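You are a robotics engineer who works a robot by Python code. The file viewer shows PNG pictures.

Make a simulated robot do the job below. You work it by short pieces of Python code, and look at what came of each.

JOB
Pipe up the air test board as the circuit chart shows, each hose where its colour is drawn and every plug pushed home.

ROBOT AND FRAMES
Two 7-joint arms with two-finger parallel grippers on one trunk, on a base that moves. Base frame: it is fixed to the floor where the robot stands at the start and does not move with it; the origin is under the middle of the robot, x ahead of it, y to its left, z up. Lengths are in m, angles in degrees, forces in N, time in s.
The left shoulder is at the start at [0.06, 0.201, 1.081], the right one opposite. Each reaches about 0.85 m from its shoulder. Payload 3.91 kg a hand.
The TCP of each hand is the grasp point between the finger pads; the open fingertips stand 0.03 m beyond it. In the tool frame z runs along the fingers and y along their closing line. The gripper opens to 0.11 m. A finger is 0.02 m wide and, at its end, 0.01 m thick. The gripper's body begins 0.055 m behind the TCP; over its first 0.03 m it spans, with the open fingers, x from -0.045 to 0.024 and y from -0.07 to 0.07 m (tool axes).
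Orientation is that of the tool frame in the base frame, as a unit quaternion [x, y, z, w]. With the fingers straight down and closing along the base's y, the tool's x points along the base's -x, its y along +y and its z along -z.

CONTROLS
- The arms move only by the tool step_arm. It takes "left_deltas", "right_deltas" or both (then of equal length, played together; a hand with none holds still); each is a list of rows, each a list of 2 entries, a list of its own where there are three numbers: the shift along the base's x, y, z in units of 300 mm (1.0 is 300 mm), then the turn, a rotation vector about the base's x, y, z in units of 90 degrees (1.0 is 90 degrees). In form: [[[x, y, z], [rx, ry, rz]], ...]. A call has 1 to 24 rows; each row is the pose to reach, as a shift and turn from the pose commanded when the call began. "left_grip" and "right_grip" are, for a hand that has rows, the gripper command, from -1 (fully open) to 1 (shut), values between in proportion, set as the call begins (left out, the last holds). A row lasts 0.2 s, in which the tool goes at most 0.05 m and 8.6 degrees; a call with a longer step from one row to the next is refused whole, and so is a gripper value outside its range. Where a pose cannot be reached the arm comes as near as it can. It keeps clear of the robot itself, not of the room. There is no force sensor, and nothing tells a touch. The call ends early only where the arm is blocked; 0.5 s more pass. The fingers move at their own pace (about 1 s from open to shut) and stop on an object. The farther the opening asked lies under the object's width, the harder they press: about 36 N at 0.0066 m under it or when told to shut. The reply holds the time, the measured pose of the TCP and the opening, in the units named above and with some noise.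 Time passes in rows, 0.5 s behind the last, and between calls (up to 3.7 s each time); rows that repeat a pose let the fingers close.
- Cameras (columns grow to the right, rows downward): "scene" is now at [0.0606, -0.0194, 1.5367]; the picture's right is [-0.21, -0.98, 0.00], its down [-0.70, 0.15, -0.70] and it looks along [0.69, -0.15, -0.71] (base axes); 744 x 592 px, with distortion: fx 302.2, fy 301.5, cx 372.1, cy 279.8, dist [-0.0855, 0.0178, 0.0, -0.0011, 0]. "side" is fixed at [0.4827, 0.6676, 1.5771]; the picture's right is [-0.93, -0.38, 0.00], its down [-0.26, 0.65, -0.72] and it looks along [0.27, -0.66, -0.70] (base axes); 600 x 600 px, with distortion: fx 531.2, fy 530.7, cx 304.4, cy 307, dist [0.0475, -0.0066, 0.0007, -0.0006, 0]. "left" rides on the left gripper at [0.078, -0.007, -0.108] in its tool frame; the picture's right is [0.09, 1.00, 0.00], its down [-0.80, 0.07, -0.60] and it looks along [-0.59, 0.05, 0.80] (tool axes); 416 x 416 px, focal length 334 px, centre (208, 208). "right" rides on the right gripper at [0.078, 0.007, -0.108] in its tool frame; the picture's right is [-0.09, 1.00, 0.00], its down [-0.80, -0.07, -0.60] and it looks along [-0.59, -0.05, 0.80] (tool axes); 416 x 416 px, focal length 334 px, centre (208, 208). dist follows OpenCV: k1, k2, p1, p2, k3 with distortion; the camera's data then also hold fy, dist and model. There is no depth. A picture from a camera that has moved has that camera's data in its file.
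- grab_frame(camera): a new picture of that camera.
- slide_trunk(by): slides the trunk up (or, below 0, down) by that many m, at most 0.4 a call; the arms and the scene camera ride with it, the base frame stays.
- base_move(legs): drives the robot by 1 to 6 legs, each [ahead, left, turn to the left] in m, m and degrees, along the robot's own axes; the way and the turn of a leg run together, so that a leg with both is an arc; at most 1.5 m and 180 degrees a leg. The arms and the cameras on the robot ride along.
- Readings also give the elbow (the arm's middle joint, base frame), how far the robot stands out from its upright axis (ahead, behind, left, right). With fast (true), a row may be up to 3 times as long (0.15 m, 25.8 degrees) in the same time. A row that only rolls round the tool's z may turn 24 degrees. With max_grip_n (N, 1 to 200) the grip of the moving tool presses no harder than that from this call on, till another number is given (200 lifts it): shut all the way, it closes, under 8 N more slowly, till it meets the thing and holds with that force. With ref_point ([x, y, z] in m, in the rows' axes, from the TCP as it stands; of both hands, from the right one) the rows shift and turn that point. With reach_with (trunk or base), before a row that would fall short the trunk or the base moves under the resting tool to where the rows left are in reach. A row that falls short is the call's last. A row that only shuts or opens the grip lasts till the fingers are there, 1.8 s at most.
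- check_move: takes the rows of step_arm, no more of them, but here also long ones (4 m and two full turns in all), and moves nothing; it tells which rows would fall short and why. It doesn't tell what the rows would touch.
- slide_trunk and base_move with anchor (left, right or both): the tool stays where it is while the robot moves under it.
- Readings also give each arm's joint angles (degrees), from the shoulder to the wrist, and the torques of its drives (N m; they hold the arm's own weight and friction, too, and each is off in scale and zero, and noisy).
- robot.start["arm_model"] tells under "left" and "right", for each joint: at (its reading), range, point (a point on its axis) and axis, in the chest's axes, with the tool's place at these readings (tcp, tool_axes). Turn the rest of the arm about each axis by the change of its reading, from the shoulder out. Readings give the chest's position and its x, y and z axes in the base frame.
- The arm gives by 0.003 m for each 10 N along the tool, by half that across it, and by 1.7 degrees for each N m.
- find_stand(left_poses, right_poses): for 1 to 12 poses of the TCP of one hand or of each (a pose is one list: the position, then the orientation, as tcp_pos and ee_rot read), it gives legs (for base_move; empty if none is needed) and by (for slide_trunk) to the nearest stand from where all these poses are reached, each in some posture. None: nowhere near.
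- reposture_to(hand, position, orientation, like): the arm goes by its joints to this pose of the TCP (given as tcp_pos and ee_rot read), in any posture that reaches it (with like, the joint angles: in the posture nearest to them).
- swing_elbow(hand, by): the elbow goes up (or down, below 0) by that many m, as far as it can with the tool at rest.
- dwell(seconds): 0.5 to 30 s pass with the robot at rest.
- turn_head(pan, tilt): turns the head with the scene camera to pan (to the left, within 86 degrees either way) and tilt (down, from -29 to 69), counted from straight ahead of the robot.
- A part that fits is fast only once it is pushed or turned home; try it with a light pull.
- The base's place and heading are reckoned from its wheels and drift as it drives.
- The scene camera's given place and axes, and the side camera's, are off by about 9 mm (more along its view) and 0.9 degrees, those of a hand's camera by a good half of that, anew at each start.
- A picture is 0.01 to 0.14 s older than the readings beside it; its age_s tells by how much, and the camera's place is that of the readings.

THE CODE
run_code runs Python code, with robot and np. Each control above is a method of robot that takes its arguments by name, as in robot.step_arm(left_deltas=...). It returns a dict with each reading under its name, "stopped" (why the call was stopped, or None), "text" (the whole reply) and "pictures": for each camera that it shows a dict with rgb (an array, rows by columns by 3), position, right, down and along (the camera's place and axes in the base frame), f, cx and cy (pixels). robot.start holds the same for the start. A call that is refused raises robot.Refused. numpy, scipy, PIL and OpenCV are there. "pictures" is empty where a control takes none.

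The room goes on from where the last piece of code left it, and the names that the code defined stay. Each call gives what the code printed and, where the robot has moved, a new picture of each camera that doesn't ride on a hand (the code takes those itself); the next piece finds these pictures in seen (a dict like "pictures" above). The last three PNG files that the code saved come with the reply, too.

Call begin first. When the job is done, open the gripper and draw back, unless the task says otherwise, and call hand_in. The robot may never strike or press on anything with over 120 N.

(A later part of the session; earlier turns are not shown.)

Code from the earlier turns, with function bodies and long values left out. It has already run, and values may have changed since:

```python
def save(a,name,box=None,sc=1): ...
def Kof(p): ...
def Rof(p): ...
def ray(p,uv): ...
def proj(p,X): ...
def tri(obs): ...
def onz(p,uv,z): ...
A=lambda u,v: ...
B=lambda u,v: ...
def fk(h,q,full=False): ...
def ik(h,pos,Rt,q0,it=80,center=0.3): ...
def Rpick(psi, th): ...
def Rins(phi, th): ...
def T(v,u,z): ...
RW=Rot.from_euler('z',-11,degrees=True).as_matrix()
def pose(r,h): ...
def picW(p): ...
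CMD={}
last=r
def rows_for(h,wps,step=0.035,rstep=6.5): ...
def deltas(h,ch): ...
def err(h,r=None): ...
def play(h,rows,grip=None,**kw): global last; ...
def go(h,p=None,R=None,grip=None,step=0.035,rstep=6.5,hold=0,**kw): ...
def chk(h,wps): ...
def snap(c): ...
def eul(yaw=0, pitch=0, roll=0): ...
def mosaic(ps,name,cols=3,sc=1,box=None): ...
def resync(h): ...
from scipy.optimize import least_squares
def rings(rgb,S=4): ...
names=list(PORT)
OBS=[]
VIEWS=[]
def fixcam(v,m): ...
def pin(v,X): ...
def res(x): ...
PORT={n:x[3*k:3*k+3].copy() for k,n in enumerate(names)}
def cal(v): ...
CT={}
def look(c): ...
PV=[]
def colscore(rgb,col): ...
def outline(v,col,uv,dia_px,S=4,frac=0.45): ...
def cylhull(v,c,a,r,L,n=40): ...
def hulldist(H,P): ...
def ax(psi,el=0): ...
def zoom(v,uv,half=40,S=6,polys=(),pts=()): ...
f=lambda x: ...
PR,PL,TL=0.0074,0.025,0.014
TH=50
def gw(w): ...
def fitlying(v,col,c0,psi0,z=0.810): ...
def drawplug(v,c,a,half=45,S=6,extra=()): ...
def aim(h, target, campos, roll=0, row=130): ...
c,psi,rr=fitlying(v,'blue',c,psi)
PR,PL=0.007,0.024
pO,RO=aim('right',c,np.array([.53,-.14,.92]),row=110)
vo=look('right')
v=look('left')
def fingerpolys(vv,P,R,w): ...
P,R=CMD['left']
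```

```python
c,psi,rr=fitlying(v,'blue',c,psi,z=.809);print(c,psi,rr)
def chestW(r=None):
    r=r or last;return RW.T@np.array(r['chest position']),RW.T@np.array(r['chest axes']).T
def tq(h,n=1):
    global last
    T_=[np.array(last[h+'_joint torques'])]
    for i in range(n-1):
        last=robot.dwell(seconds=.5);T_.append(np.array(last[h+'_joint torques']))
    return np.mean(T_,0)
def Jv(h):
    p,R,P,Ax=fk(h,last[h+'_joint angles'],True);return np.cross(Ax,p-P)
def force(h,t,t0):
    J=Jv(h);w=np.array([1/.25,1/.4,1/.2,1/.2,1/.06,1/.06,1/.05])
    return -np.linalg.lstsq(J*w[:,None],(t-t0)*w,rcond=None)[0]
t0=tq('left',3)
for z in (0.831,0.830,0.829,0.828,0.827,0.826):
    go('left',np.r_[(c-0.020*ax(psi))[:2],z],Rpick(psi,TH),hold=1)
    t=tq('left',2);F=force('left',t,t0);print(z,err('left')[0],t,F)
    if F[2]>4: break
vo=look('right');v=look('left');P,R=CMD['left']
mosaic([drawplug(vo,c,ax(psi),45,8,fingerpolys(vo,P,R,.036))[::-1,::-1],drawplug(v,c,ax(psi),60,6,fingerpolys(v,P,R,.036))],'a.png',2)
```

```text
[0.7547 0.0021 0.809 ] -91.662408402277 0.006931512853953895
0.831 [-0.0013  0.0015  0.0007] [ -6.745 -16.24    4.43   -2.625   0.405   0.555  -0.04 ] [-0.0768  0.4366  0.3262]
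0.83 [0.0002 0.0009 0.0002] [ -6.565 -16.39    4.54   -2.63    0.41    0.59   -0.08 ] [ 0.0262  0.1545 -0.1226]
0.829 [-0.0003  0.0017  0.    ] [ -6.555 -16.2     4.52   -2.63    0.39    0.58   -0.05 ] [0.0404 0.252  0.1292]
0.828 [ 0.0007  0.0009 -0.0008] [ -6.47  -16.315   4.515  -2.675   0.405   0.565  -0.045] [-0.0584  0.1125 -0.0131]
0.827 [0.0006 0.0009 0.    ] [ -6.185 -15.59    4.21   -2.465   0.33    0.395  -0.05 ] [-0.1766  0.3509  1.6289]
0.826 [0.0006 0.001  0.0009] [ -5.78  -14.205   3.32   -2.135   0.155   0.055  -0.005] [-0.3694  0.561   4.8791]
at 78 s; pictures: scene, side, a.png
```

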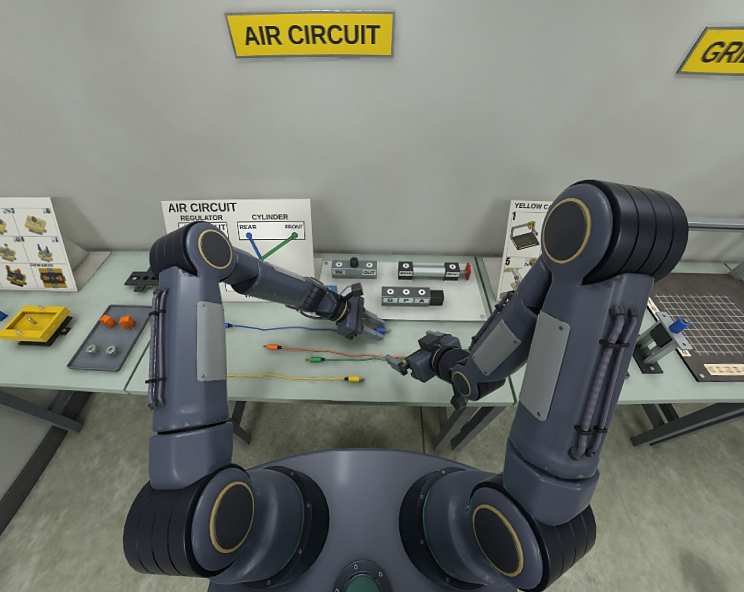

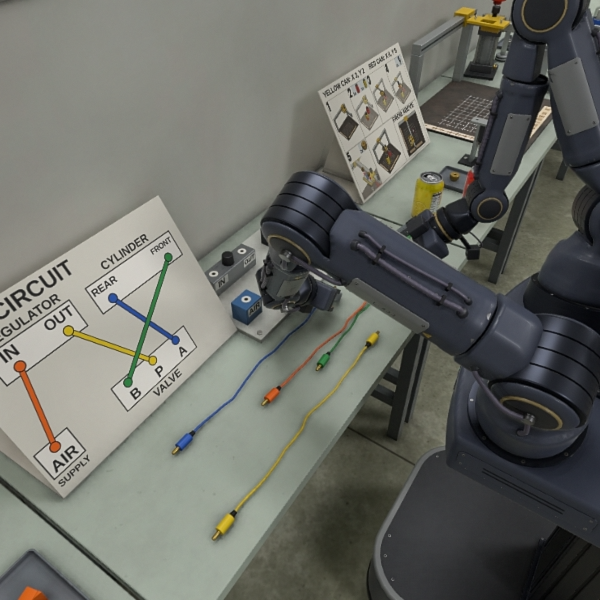

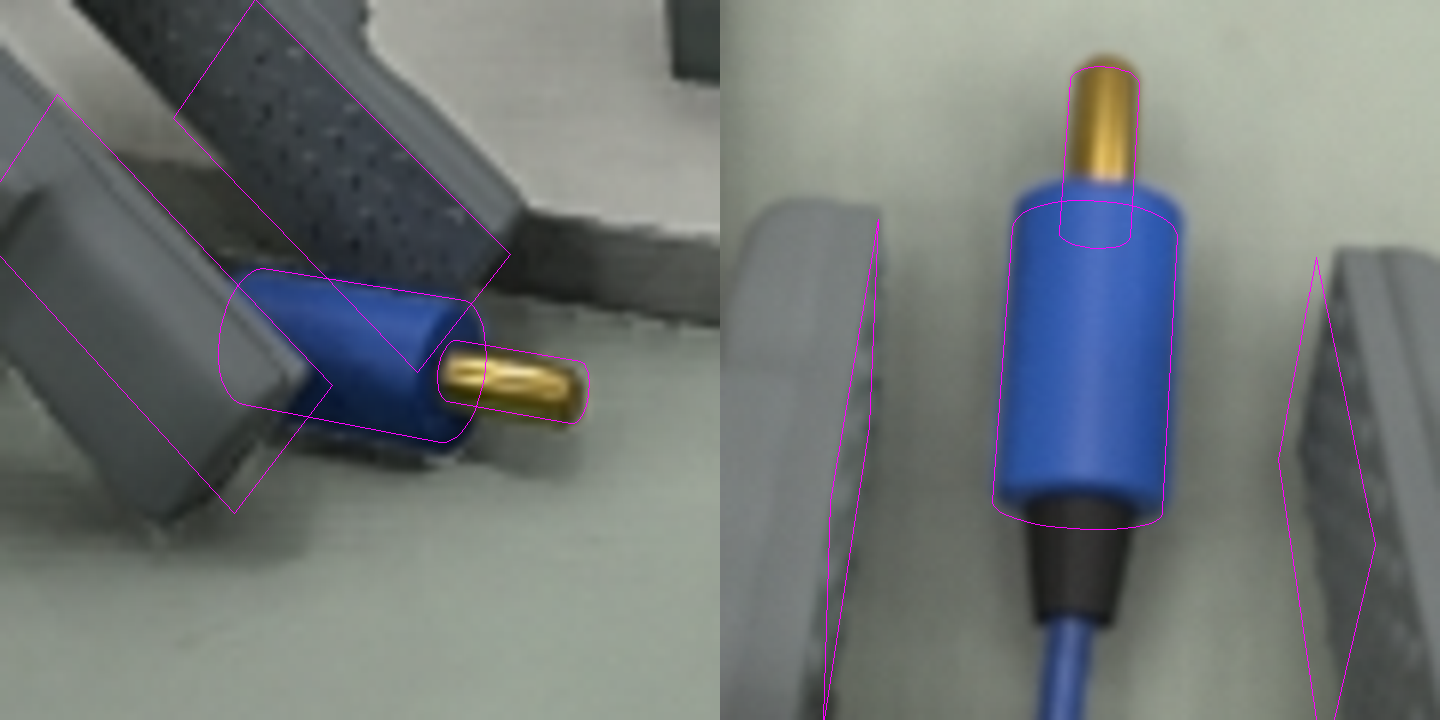

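```python
ZP=0.8085
go('left',np.r_[(c-0.0195*ax(psi))[:2],0.8284],Rpick(psi,TH),hold=1)
go('left',grip=gw(.02),hold=2)
go('left',grip=1,hold=5);print(last['left_grip_width'],force('left',tq('left',2),t0))
v1=look('left');vo1=look('right')
go('left',CMD['left'][0]+[0,0,.03],step=.01,hold=2);print(last['left_grip_width'])
v2=look('left');vo2=look('right')
mosaic([zoom(v1,(215,175),60,5),zoom(v2,(215,175),60,5),zoom(vo1,pin(vo1,c),50,6)[::-1,::-1],zoom(vo2,pin(vo2,c+[0,0,.03]),50,6)[::-1,::-1]],'a.png',2)
```

```text
0.0136 [0.0968 0.2289 0.0352]
0.0136
at 83 s; pictures: scene, side, a.png
```

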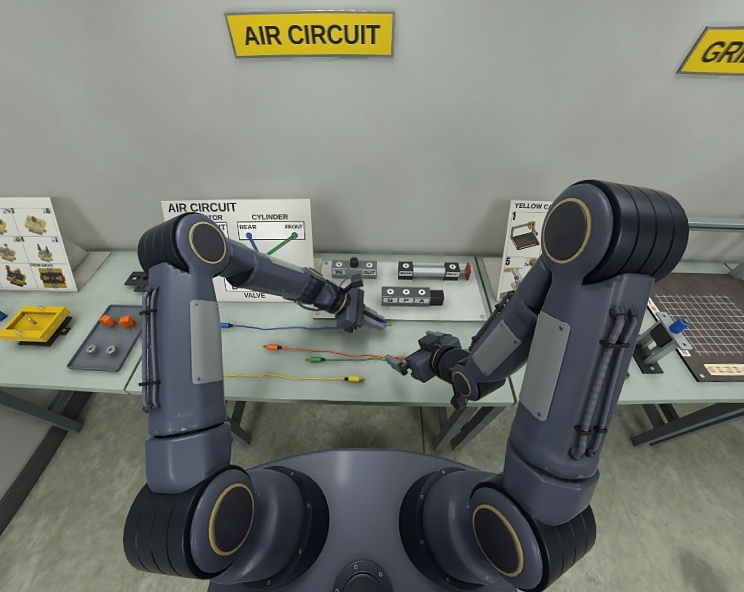

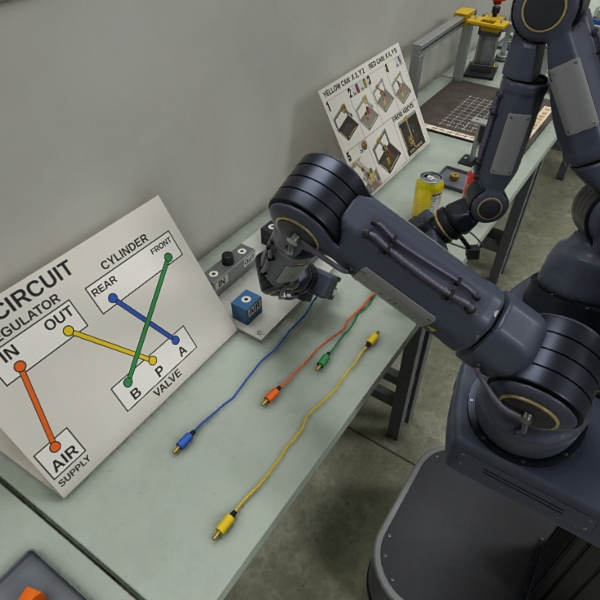

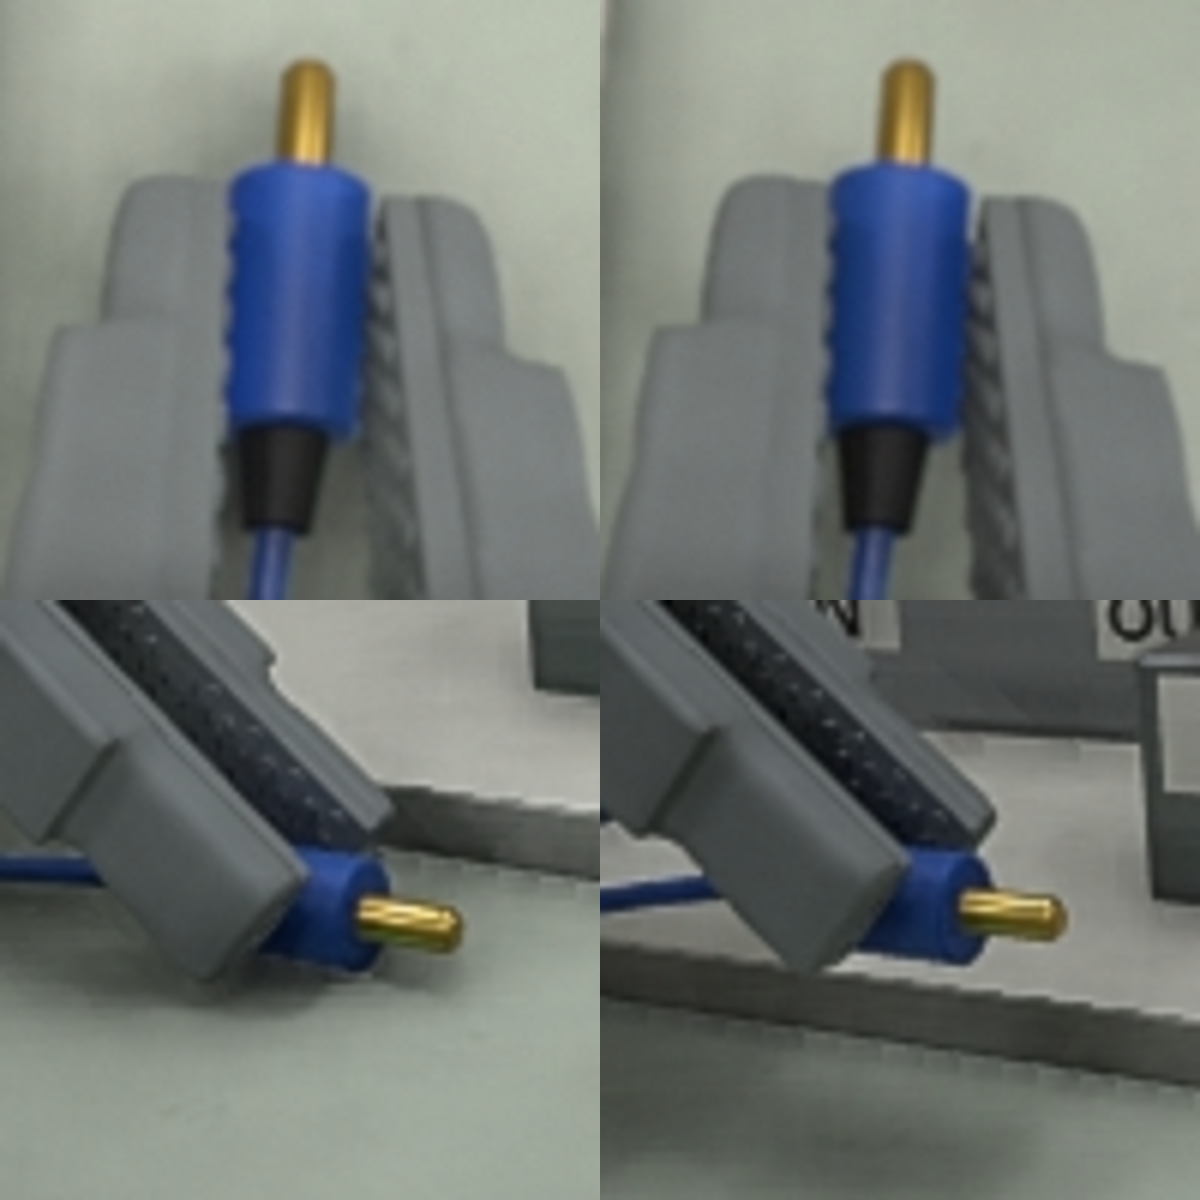

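```python
def toolcam(h,rgb):
    p,R=CT[h];return dict(rgb=rgb,position=p,right=R[:,0],down=R[:,1],along=R[:,2],f=334.1,cx=207.5,cy=207.5)
def aT(th=None): t=np.radians(th or TH);return np.array([np.cos(t),0,np.sin(t)])
def uT(th=None): t=np.radians(th or TH);return np.array([np.sin(t),0,-np.cos(t)])
cT=0.0195*aT()-0.0199*uT();tv=toolcam('left',v2['rgb'])
mosaic([drawplug(tv,cT,aT(),60,6)],'a.png',1)
go('right',CMD['right'][0]+[-.02,-.05,.15]);go('right',[.60,-.42,1.12],eul(0,10))
go('left',[.755,-.22,.88],step=.02,hold=1);print(last['left_joint angles'],last['left_grip_width'])
save(look('left')['rgb'],'b.png',None,1.5)
```

```text
[-28.6, 75.9, 3.1, 67.7, 48.8, 31.9, 76.9] 0.0135
at 91 s; pictures: scene, side, a.png, b.png
```

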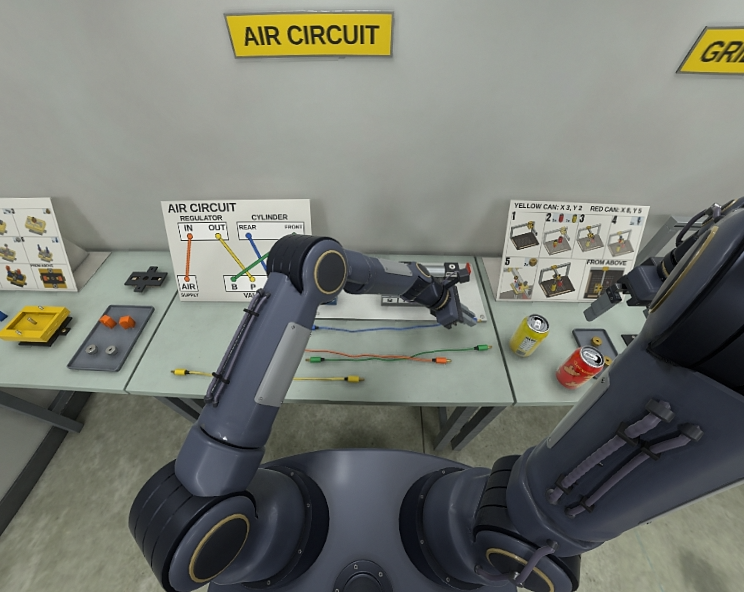

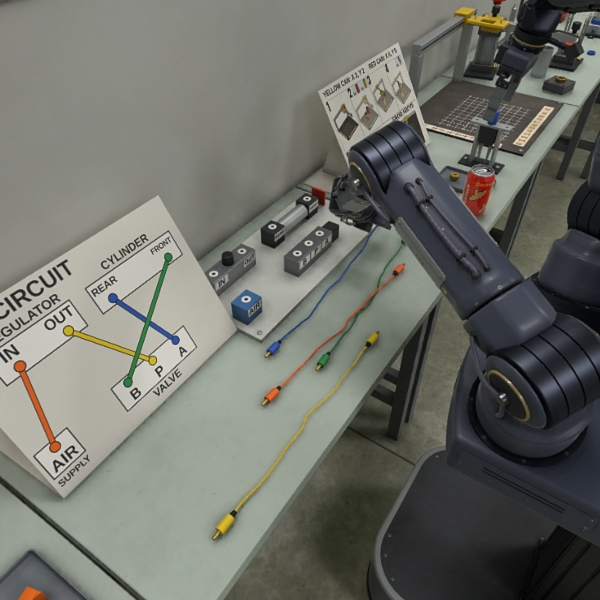

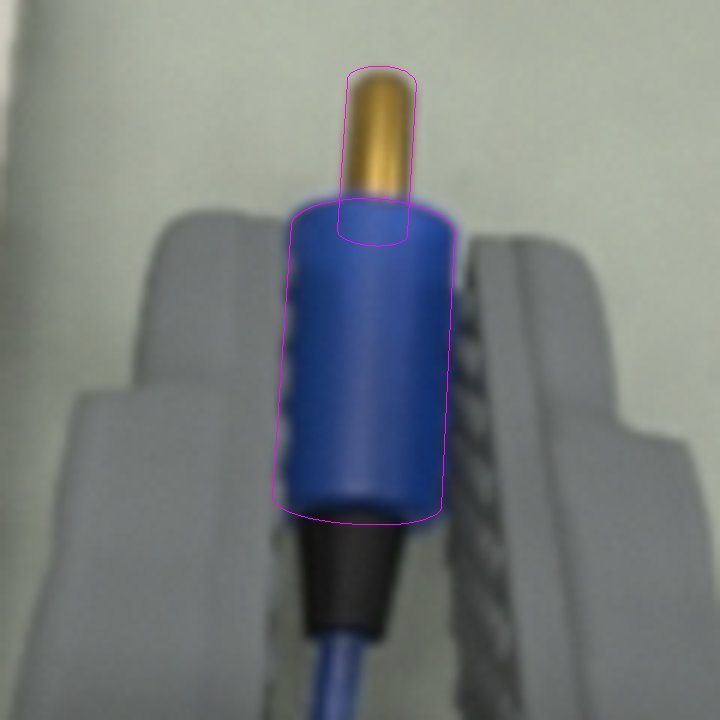

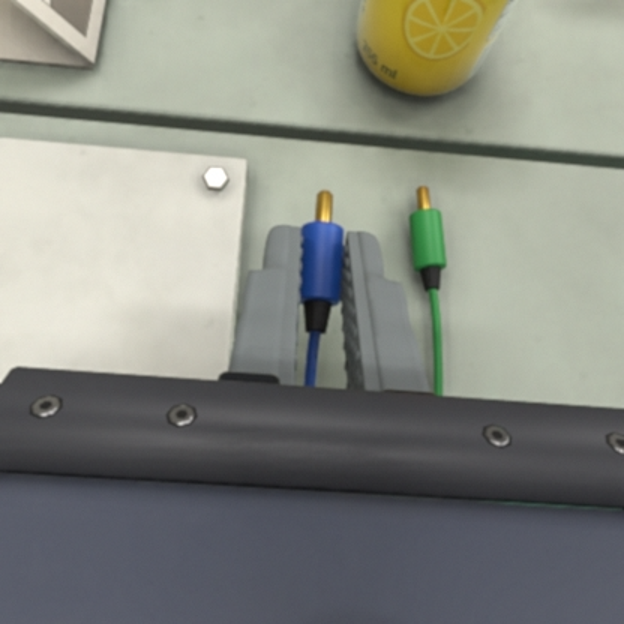

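```python
tipT=cT+aT()*0.026
def over(port,hgt,R,tip=None):
    tip=tipT if tip is None else tip
    return PORT[port]+[0,0,hgt]-R@tip
RI=Rins(0,TH)
wps=[(np.array([.75,-.12,.95]),CMD['left'][1]),(np.array([.78,-.07,.98]),RI),(over('REAR',.05,RI),RI),(over('REAR',-.014,RI),RI)]
print(chk('left',wps))
go('left',*wps[0],step=.025);go('left',*wps[1],step=.025,hold=1);print(last['left_joint angles'],last['left_grip_width'])
save(look('left')['rgb'][::-1,::-1].copy(),'b.png',None,1.5)
```

```text
every row is in reach
[-70.2, 62.4, -41.4, 90.9, -17.9, 21.3, 61.4] 0.0135
at 97 s; pictures: scene, side, b.png
```

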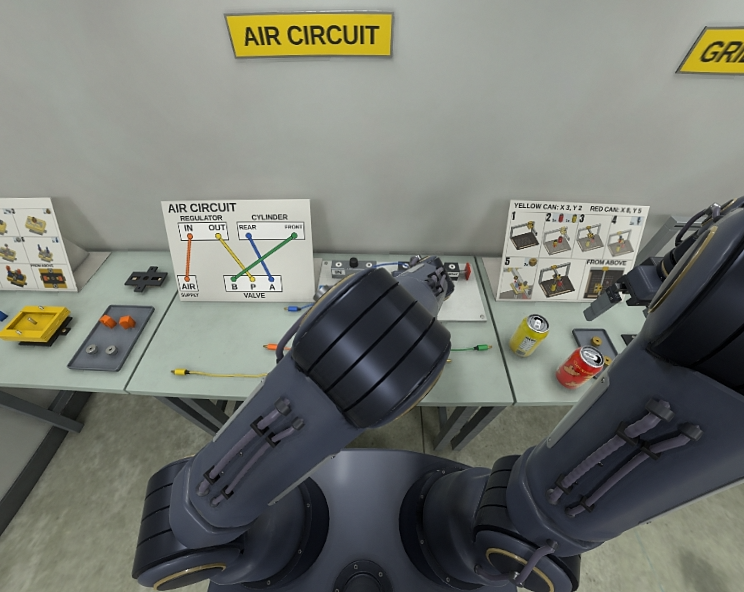

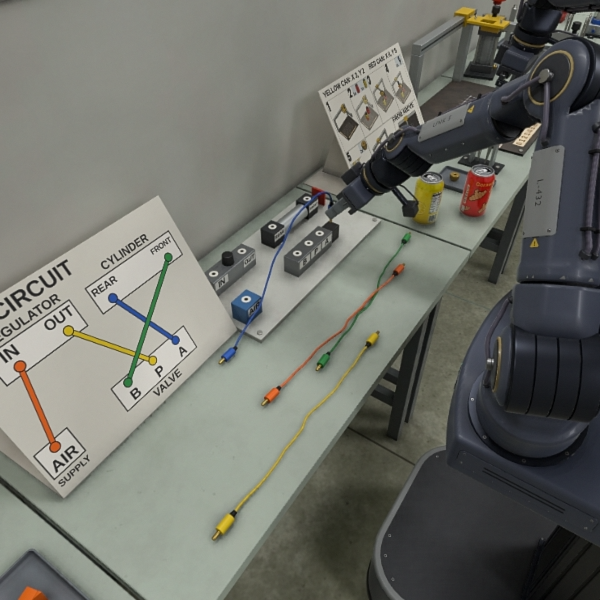

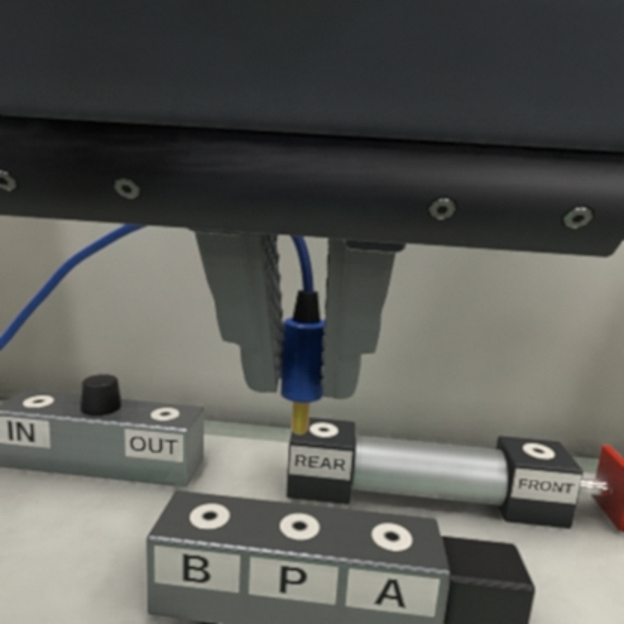

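```python
def ringpoly(v,X,r=0.0098,n=48,nrm=(0,0,1)):
    nrm=np.array(nrm,float);e1=np.cross(nrm,[0,1,0.]);e1/=np.linalg.norm(e1);e2=np.cross(nrm,e1)
    t=np.linspace(0,2*np.pi,n,endpoint=False);return pin(v,X+r*(np.outer(np.cos(t),e1)+np.outer(np.sin(t),e2)))
def cmdcam(h,rgb):
    P,R=CMD[h];p,Rc=CT[h];Rc=R@Rc
    return dict(rgb=rgb,position=P+R@p,right=Rc[:,0],down=Rc[:,1],along=Rc[:,2],f=334.1,cx=207.5,cy=207.5)
go('left',over('REAR',.06,RI),RI,step=.025)
HV=[]
for hg in (.035,.02,.008):
    go('left',over('REAR',hg,RI),RI,step=.01,hold=1)
    v=cmdcam('left',look('left')['rgb']);HV.append((v,CMD['left']))
    print(hg,err('left'),[(u,a,b) for u,a,b in rings(v['rgb'])],pin(v,PORT['REAR']))
ims=[]
for v,(P,R) in HV:
    cW=P+R@cT;aW=R@aT()
    ims.append(zoom(v,(215,130),60,5,[ringpoly(v,PORT['REAR']),cylhull(v,cW,aW,PR,PL),cylhull(v,cW+aW*.019,aW,.003,TL)])[::-1,::-1])
mosaic(ims,'a.png',3)
```

```text
0.035 (array([-0.0007,  0.0009,  0.0007]), array([-0.136 , -0.0875,  0.3185])) [(array([216.9793,  68.728 ]), 21.066131591796875, 33.487667083740234)] [219.6581  69.6646]
0.02 (array([-0.0005,  0.0002,  0.    ]), array([-0.136 , -0.0875,  0.3185])) [(array([215.5381,  94.4173]), 18.72585678100586, 33.897647857666016)] [218.1917  94.116 ]
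0.008 (array([0.0001, 0.0013, 0.001 ]), array([-0.136 , -0.0875,  0.3185])) [(array([235.2381,  -5.1942]), 52.56782150268555, 187.72499084472656)] [216.9767 114.3754]
at 103 s; pictures: scene, side, a.png
```

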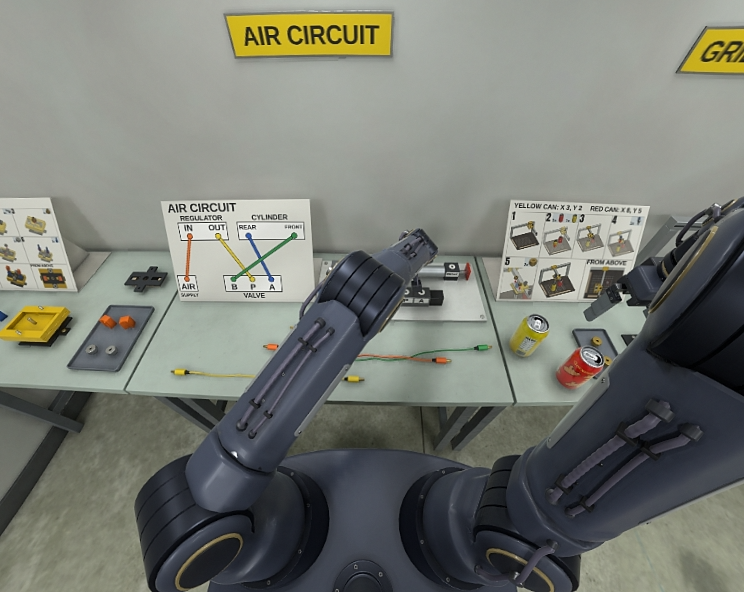

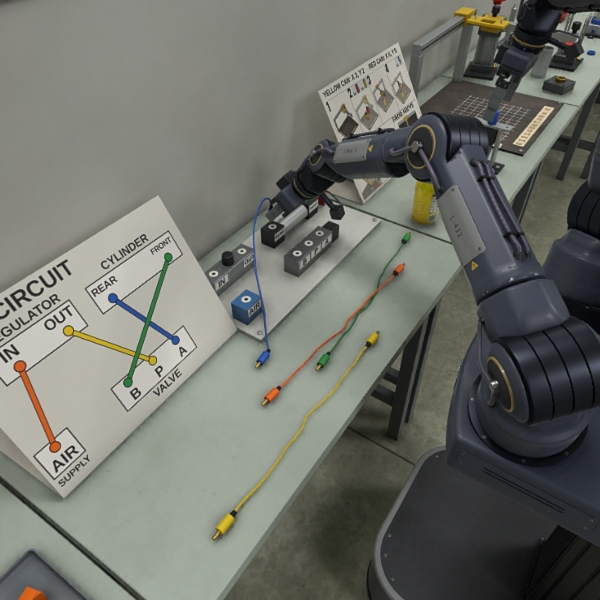

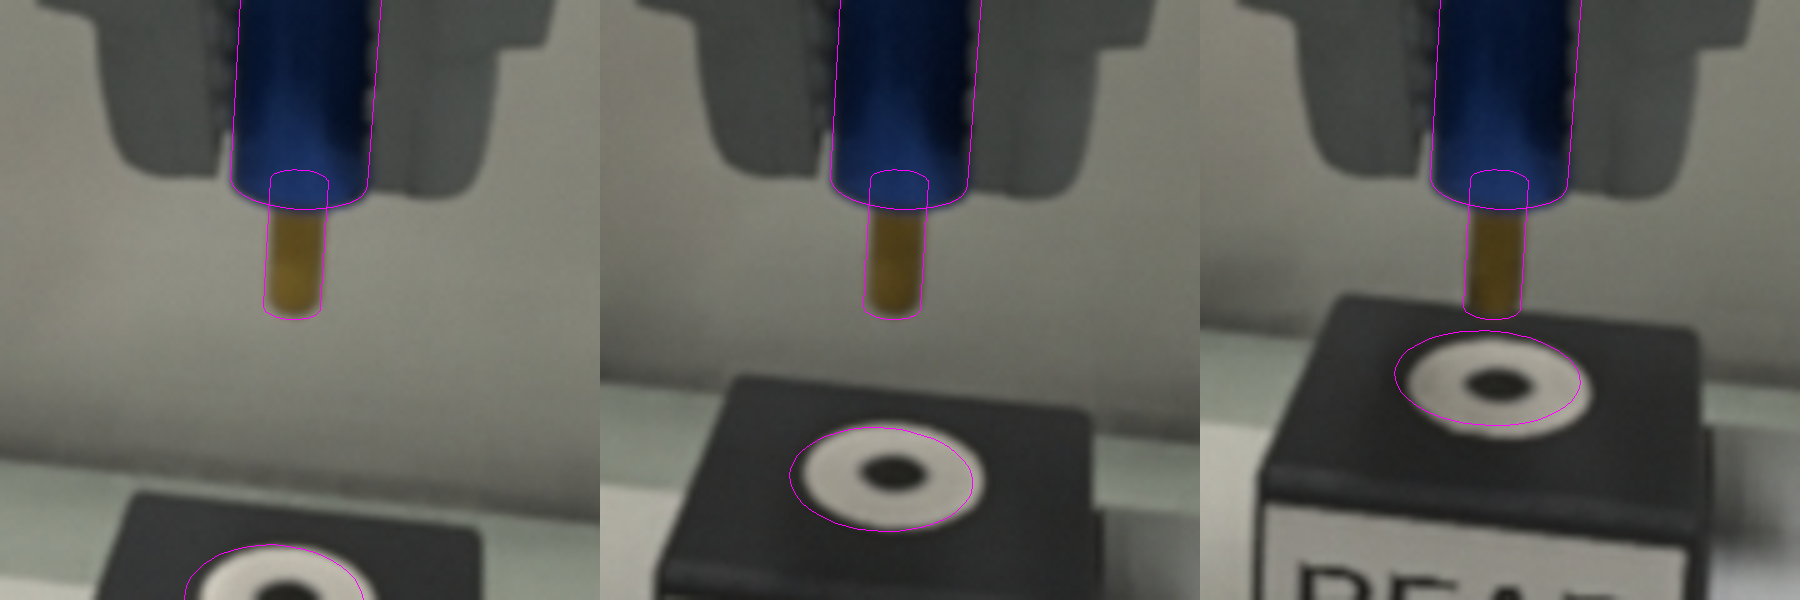

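```python
from scipy.ndimage import map_coordinates
def back(v,uv,z):
    uv=np.atleast_2d(uv);d=np.c_[(uv[:,0]-v['cx'])/v['f'],(uv[:,1]-v['cy'])/v['f'],np.ones(len(uv))]@np.array([v['right'],v['down'],v['along']])
    return v['position']+d*((z-v['position'][2])/d[:,2:])
def ringedge(v,X0,n=48):
    g=v['rgb'].min(2).astype(float);X=np.array(X0,float);z=X[2]
    # coarse search
    t=np.linspace(0,2*np.pi,24,endpoint=False);U=np.c_[np.cos(t),np.sin(t),0*t];best=None
    def samp(P): uv=pin(v,P);return map_coordinates(g,[uv[:,1],uv[:,0]],order=1,mode='nearest')
    for dx in np.arange(-.008,.0081,.001):
        for dy in np.arange(-.008,.0081,.001):
            Y=X+[dx,dy,0];sc_=samp(Y+U*.0075).mean()-samp(Y+U*.0125).mean()
            if best is None or sc_>best[0]:best=(sc_,Y)
    X=best[1];t=np.linspace(0,2*np.pi,n,endpoint=False);U=np.c_[np.cos(t),np.sin(t),0*t];rs=np.linspace(.0066,.0134,69)
    for it in range(3):
        E=[]
        for u in U:
            s_=samp(X+np.outer(rs,u));hi,lo=s_[:8].mean(),s_[-8:].mean()
            if hi-lo<25: continue
            m=(hi+lo)/2;k=np.where((s_[:-1]>=m)&(s_[1:]<m))[0]
            if len(k)==1:k=k[0];E.append(X+u*(rs[k]+(s_[k]-m)/(s_[k]-s_[k+1])*(rs[1]-rs[0])))
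        E=np.array(E)
        so=least_squares(lambda x:(np.hypot(E[:,0]-x[0],E[:,1]-x[1])-x[2])*1000,np.r_[X[:2],.01],loss='cauchy',f_scale=.2,x_scale=.001);X=np.r_[so.x[:2],z]
    # width across the line of sight
    d=X-v['position'];d[2]=0;d/=np.linalg.norm(d);l=np.array([-d[1],d[0],0]);a,b=(E-X)@d,(E-X)@l
    s2=least_squares(lambda x:(np.hypot(a/x[0],b/x[1])-1)*10,[.01,.01],loss='cauchy',f_scale=.2,x_scale=.001).x
    return X,s2[1],s2[0],len(E)
for h in('left','right'):
    L=[]
    for i,k,uv,b in OBS:
        if VIEWS[i]['hand']==h:
            v=fixcam(cal(VIEWS[i]),np.zeros(6))
            try:
                X,rl,rd,n=ringedge(v,PORT[names[k]]);L.append([rl*1000,rd*1000,np.linalg.norm(X-v['position'])])
            except Exception as e: pass
    L=np.array(L);print(h,np.median(L,0),L.std(0),np.polyfit(L[:,2],L[:,0],1))
for v,(P,R) in HV:
    X,rl,rd,n=ringedge(v,PORT['REAR']);print((X-PORT['REAR'])*1000,rl*1000,rd*1000,n,'tip',P+R@tipT)
```

```text
left [9.624  9.814  0.3233] [0.0975 0.254  0.0484] [0.0953 9.6139]
right [9.5288 9.6305 0.2927] [0.0758 0.1341 0.0499] [0.6404 9.35  ]
[-0.158  -1.5411  0.    ] 9.593731166069974 9.864406428674075 48 tip [ 0.9575 -0.076   0.8919]
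[ 0.8446 -1.3228  0.    ] 9.659146820730346 9.96405808456501 48 tip [ 0.9575 -0.076   0.8769]
[-1.8614 -1.5043  0.    ] 9.433967996054417 9.925401647404202 48 tip [ 0.9575 -0.076   0.8649]
at 103 s; pictures: none, as the robot has not moved
```

```python
off=np.array([.0003,-.0014,0])
go('left',over('REAR',.005,RI)+off,RI,hold=1);go('left',over('REAR',.003,RI)+off,RI,hold=1)
t0=tq('left',3);ims=[]
def shot(h): return zoom(look(h),(215,150),60,4)[::-1,::-1]
ims.append(shot('left'))
for hg in (.001,-.001,-.003,-.005,-.007,-.009):
    go('left',over('REAR',hg,RI)+off,RI,hold=1);F=force('left',tq('left',2),t0);print(hg,err('left')[0],F);ims.append(shot('left'))
    if np.linalg.norm(F)>6: break
mosaic(ims,'a.png',4)
```

```text
0.001 [ 0.     -0.0002 -0.0006] [-0.1805  0.1112  0.0611]
-0.001 [-0.0001  0.0006  0.0001] [-0.0636  0.0677  0.0024]
-0.003 [-0.0003  0.002  -0.0002] [1.7268 1.3096 0.7337]
-0.005 [-0.0006  0.0001  0.0011] [0.5916 2.6073 3.0776]
-0.007 [-0.      0.0011  0.002 ] [-0.4224  3.2124  5.2505]
at 110 s; pictures: scene, side, a.png
```

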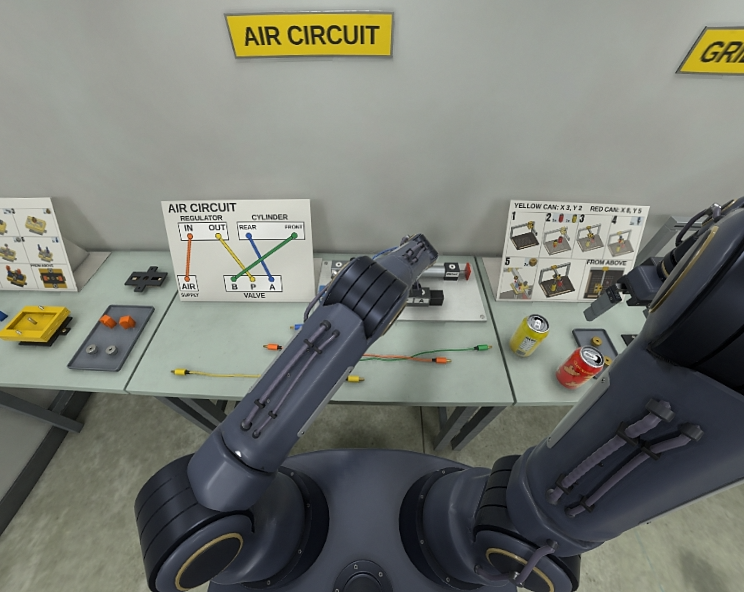

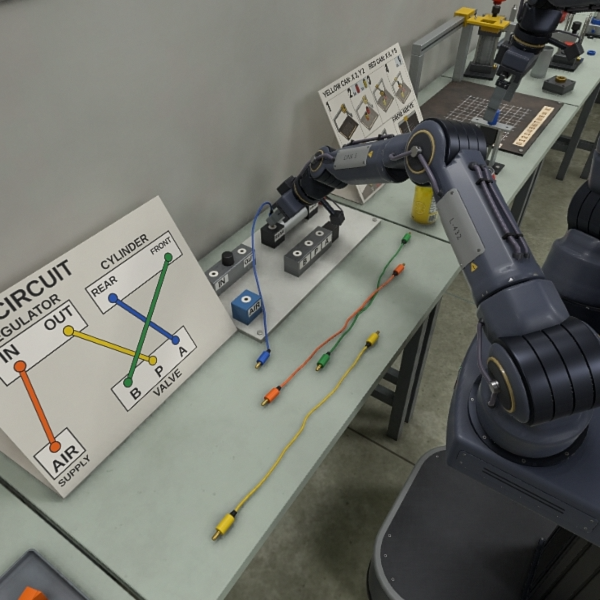

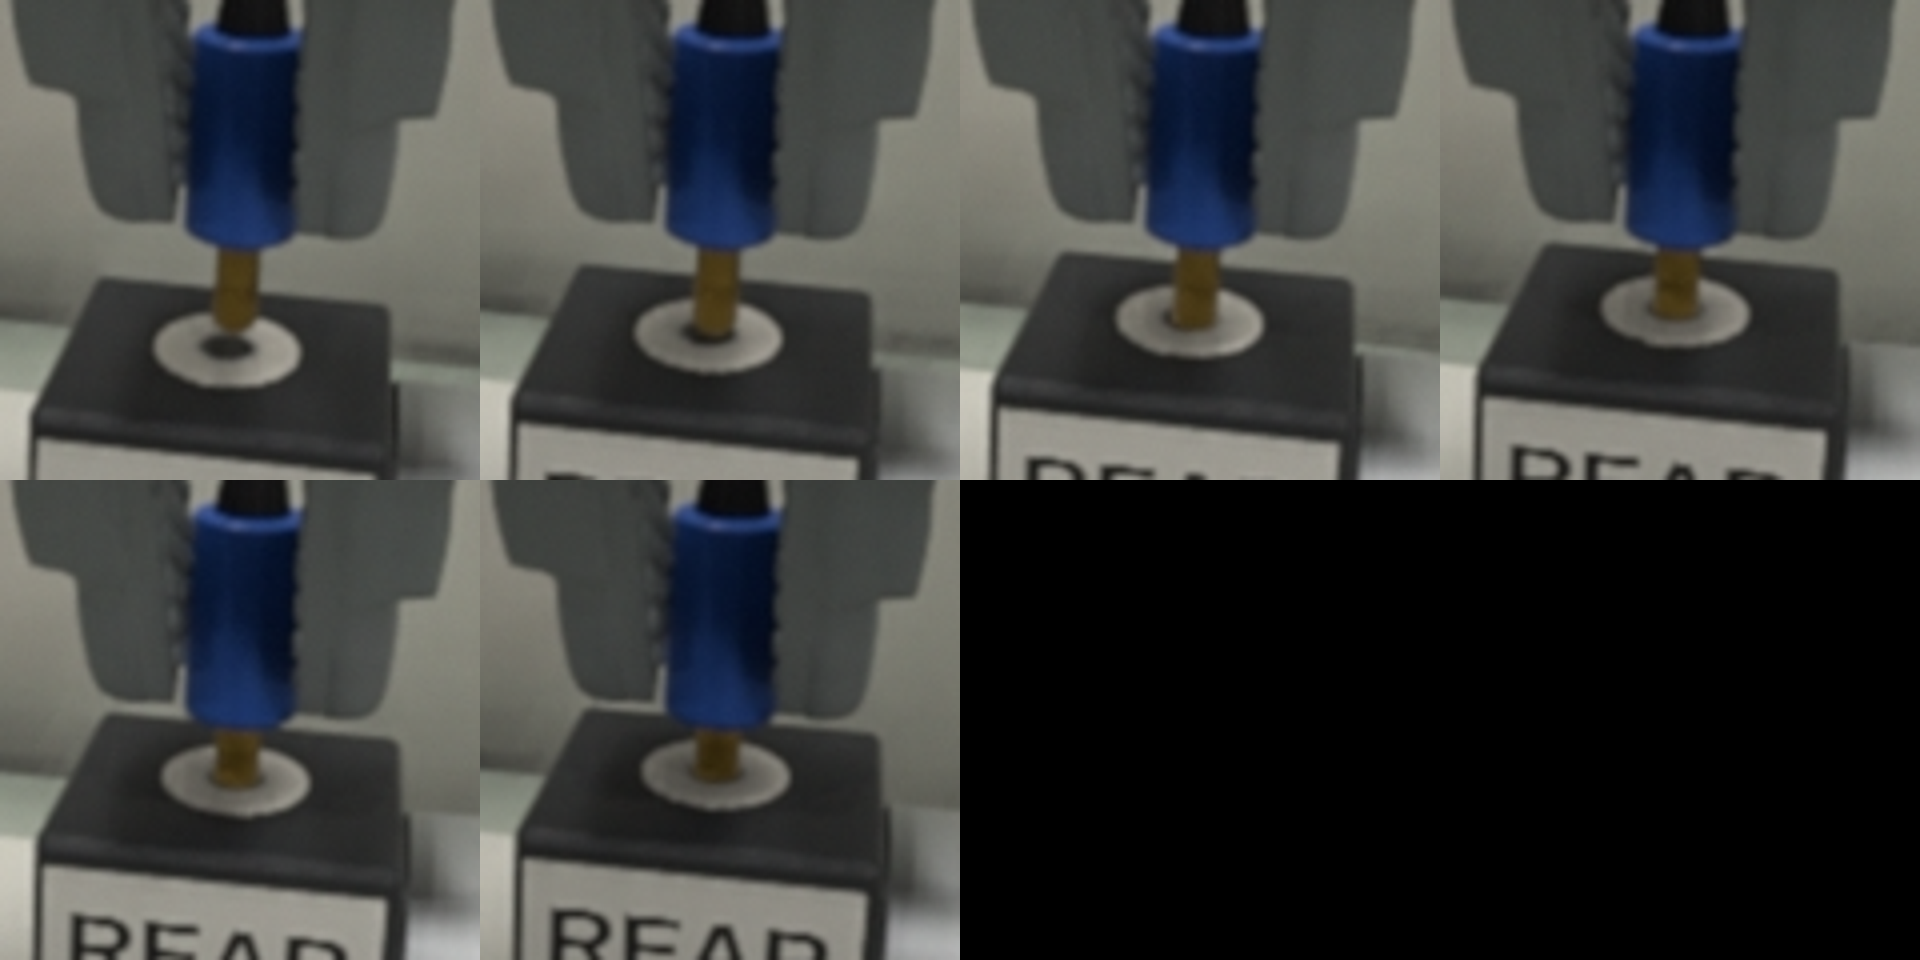

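```python
ims=[]
for hg in np.arange(-.008,-.0215,-.0015):
    off[:2]+=np.clip(F[:2]*0.00018,-.0006,.0006)
    go('left',over('REAR',hg,RI)+off,RI,hold=1);F=force('left',tq('left',2),t0);print(round(hg,4),off,err('left')[0],F,last['left_grip_width']);ims.append(shot('left'))
    if F[2]>18: break
mosaic(ims,'a.png',4)
```

```text
-0.008 [ 0.0002 -0.0008  0.    ] [ 0.0003  0.0011 -0.0001] [0.191  1.6285 3.6934] 0.0135
-0.0095 [ 0.0003 -0.0005  0.    ] [0.0003 0.0006 0.0026] [ 3.1161 -0.7696  2.5504] 0.0135
-0.011 [ 0.0008 -0.0007  0.    ] [0.0004 0.0006 0.0036] [0.1408 1.1077 5.6662] 0.0135
-0.0125 [ 0.0008 -0.0005  0.    ] [-0.0003 -0.0007  0.0045] [0.0987 0.411  6.628 ] 0.0135
-0.014 [ 0.0009 -0.0004  0.    ] [-0.0003 -0.0008  0.0056] [-0.9955  0.5426  8.8672] 0.0135
-0.0155 [ 0.0007 -0.0003  0.    ] [-0.0006 -0.0007  0.0054] [-1.3738  0.9895 10.2786] 0.0135
-0.017 [ 0.0004 -0.0001  0.    ] [-0.0007  0.0009  0.0067] [-2.2714  1.6015 12.6382] 0.0135
-0.0185 [0.     0.0002 0.    ] [ 0.0009 -0.0004  0.0065] [ 1.0277  0.8768 10.0764] 0.0135
-0.02 [0.0002 0.0003 0.    ] [ 0.0006 -0.0013  0.0056] [ 1.7825  0.4638 10.2211] 0.0135
at 119 s; pictures: scene, side, a.png
```

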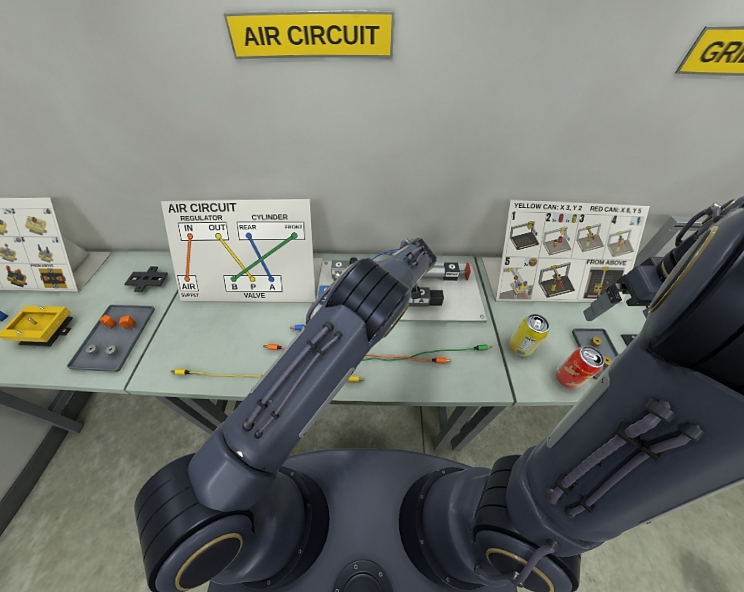

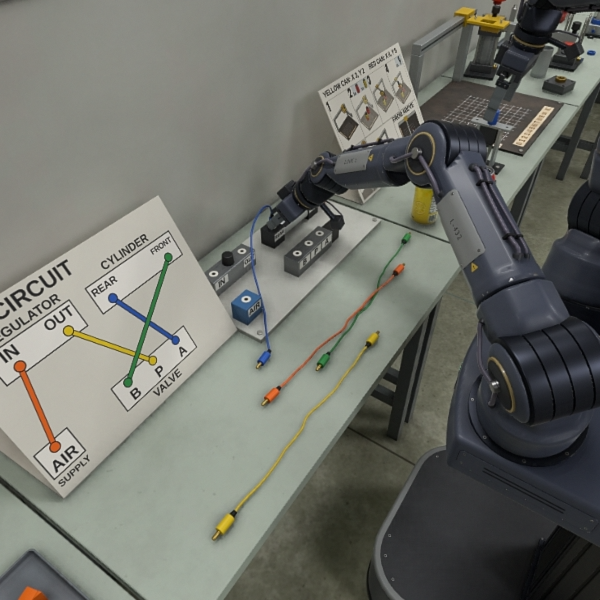

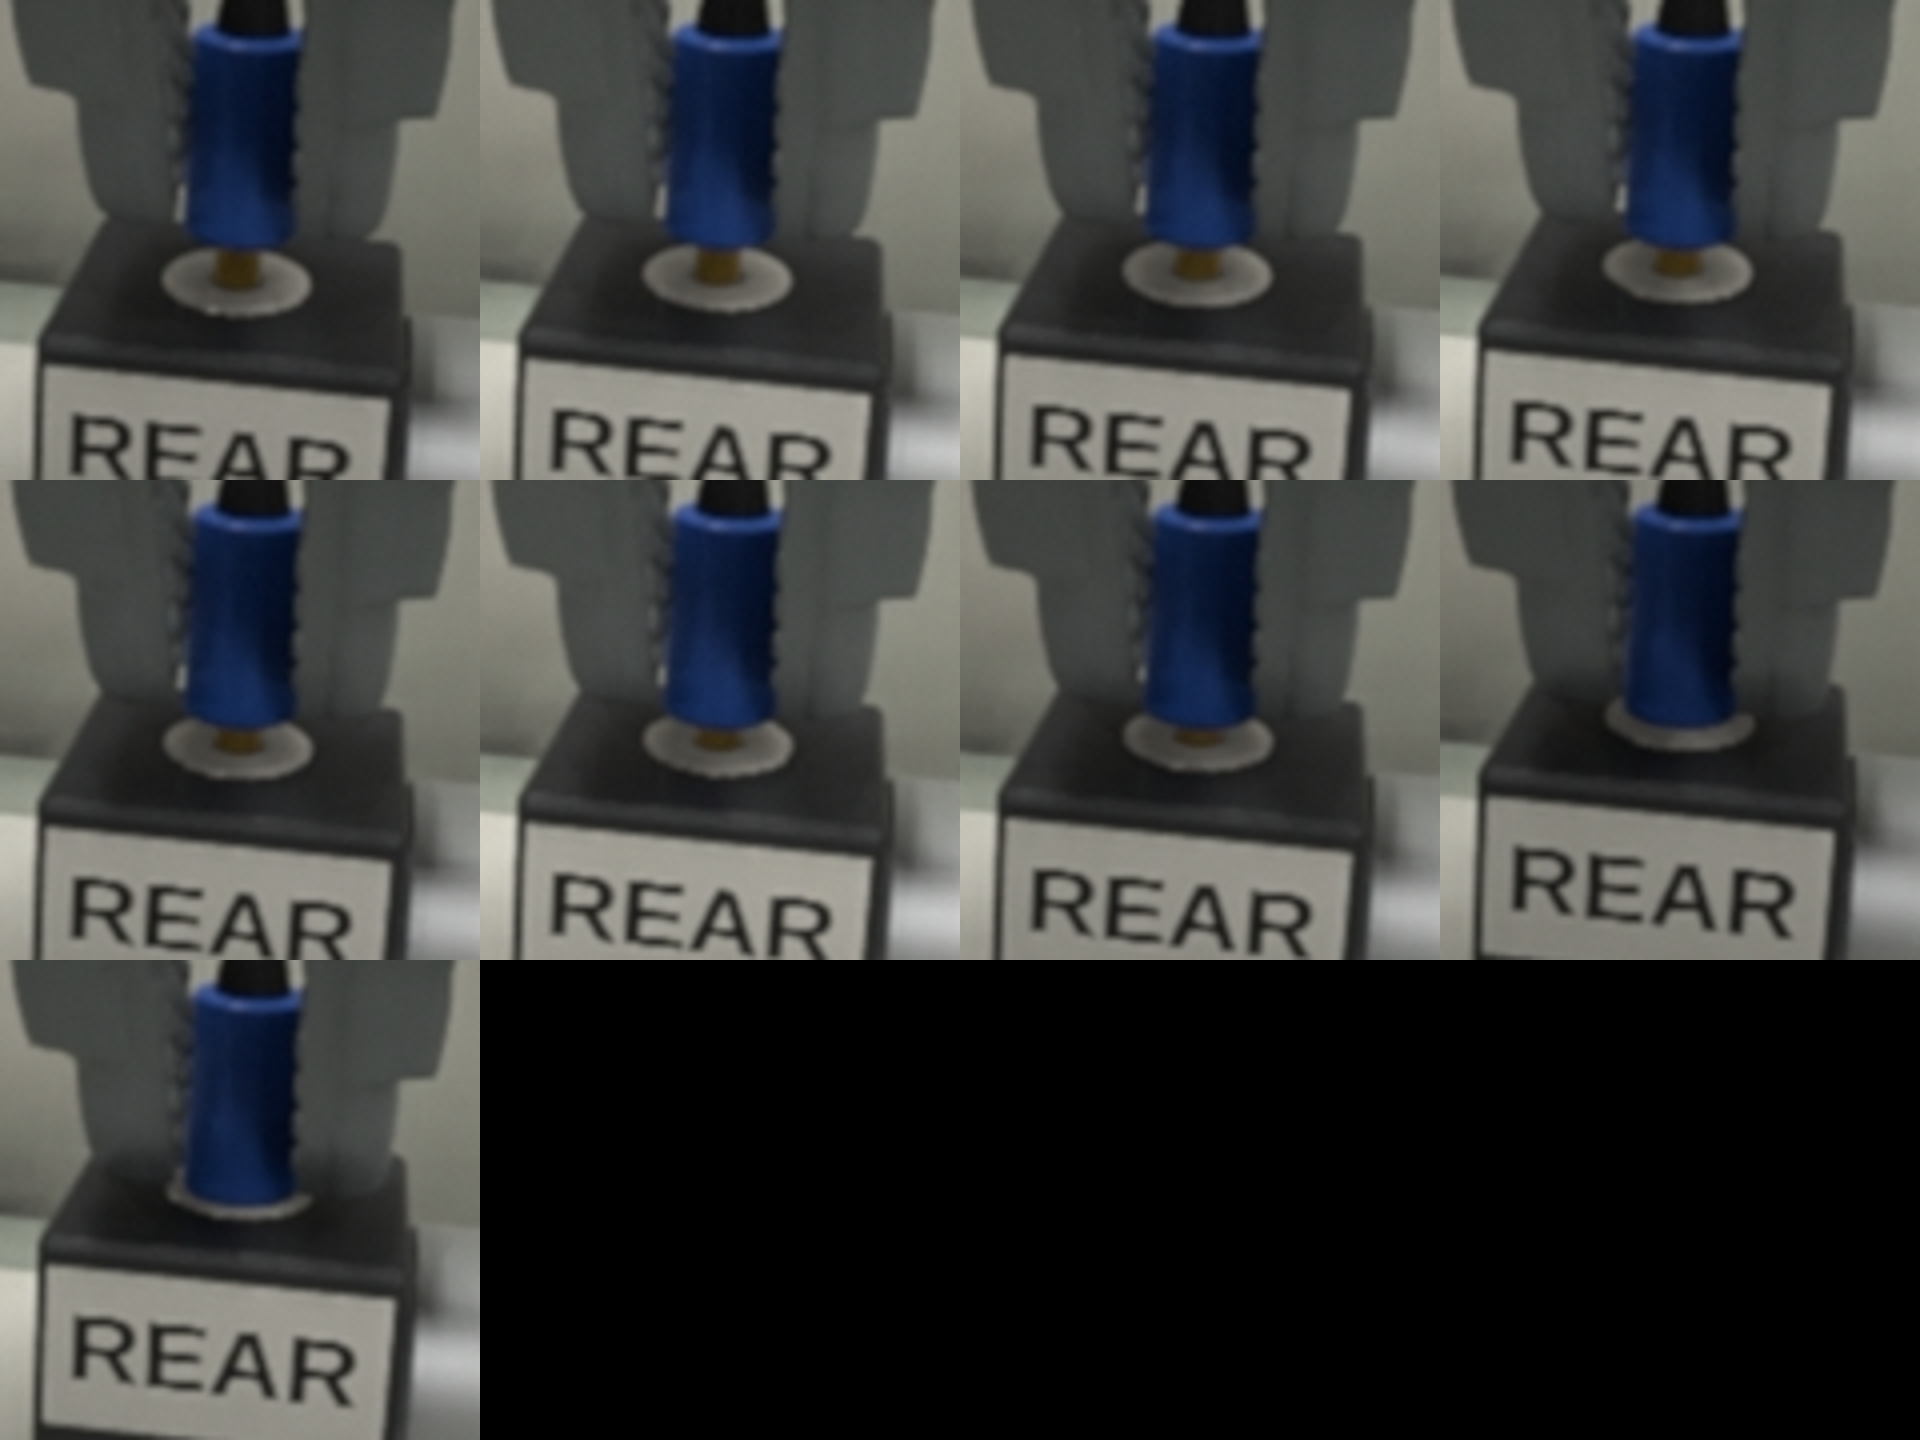

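```python
ims=[]
for hg in np.arange(-.0215,-.0295,-.0015):
    off[:2]+=np.clip(F[:2]*0.00012,-.0005,.0005)
    go('left',over('REAR',hg,RI)+off,RI,hold=1);F=force('left',tq('left',2),t0);print(round(hg,4),off,err('left')[0],F,last['left_grip_width']);ims.append(shot('left'))
    if F[2]>22: break
mosaic(ims,'a.png',3)
```

```text
-0.0215 [0.0004 0.0004 0.    ] [ 0.0004 -0.0014  0.0069] [ 1.3162  0.7305 12.1649] 0.0135
-0.023 [0.0006 0.0005 0.    ] [ 0.0002 -0.0016  0.0084] [-2.0222  1.8716 14.3939] 0.0135
-0.0245 [0.0003 0.0007 0.    ] [ 0.0004 -0.0017  0.0098] [-0.6865  0.931  17.8802] 0.0135
-0.026 [0.0003 0.0008 0.    ] [ 0.0003 -0.0017  0.0113] [-0.8047  1.3583 20.9022] 0.0135
STOP None [ 0.0004 -0.0019  0.0128] [-0.2462 -1.1899  0.2432]
t: 124.0
left_tcp_pos: [0.9063, -0.2545, 0.8877]
left_ee_rot: [0.087, 0.932, -0.035, 0.35]
left_grip_width: 0.0135
left_joint angles: [-44.3, 83.4, -34.0, 52.9, -16.4, 26.0, 52.5]
left_joint torques: [-1.97, -6.51, 2.52, 0.48, 0.83, 0.8, -0.01]
left_elbow: [0.5503, -0.0755, 1.1981]
right_tcp_pos: [0.5067, -0.5282, 1.1217]
right_ee_rot: [0.095, 0.992, -0.009, 0.087]
right_grip_width: 0.1102
right_joint angles: [125.3, -20.2, 71.9, 96.6, -164.3, -67.8, 124.2]
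right_joint torques: [-2.85, -1.81, -0.28, -6.53, 0.1, 0.14, -0.02]
right_elbow: [0.336, -0.2513, 1.4138]
left joints allow a turn about the tool's z of: [250.0, -150.0]
trunk travel left (down, up): [-0.525, 0.065]
robot x, y, heading: [0.2606, -0.0113, -10.9]
stands out: [0.71, 0.287, 0.298, 0.531]
chest position: [0.2582, -0.0116, 1.0814]
chest axes: [[0.9812, -0.1929, 0.0001], [0.1929, 0.9812, 0.0009], [-0.0003, -0.0008, 1.0]]
head pan, tilt: [0.0, 48.0]
Traceback (most recent call last):
  File "code24", line 5, in <module>
    go('left',over('REAR',hg,RI)+off,RI,hold=1);F=force('left',tq('left',2),t0);print(round(hg,4),off,err('left')[0],F,last['left_grip_width']);ims.append(shot('left'))
    ~~^^^^^^^^^^^^^^^^^^^^^^^^^^^^^^^^^^^^^^^^^
  File "code7", line 33, in go
    return play(h,rows,grip,**kw)
  File "code7", line 28, in play
    print('STOP',r['stopped'],e,er);print(r['text']);raise RuntimeError('move fell short')
                                                     ^^^^^^^^^^^^^^^^^^^^^^^^^^^^^^^^^^^^^
RuntimeError: move fell short
at 124 s; pictures: scene, side
```

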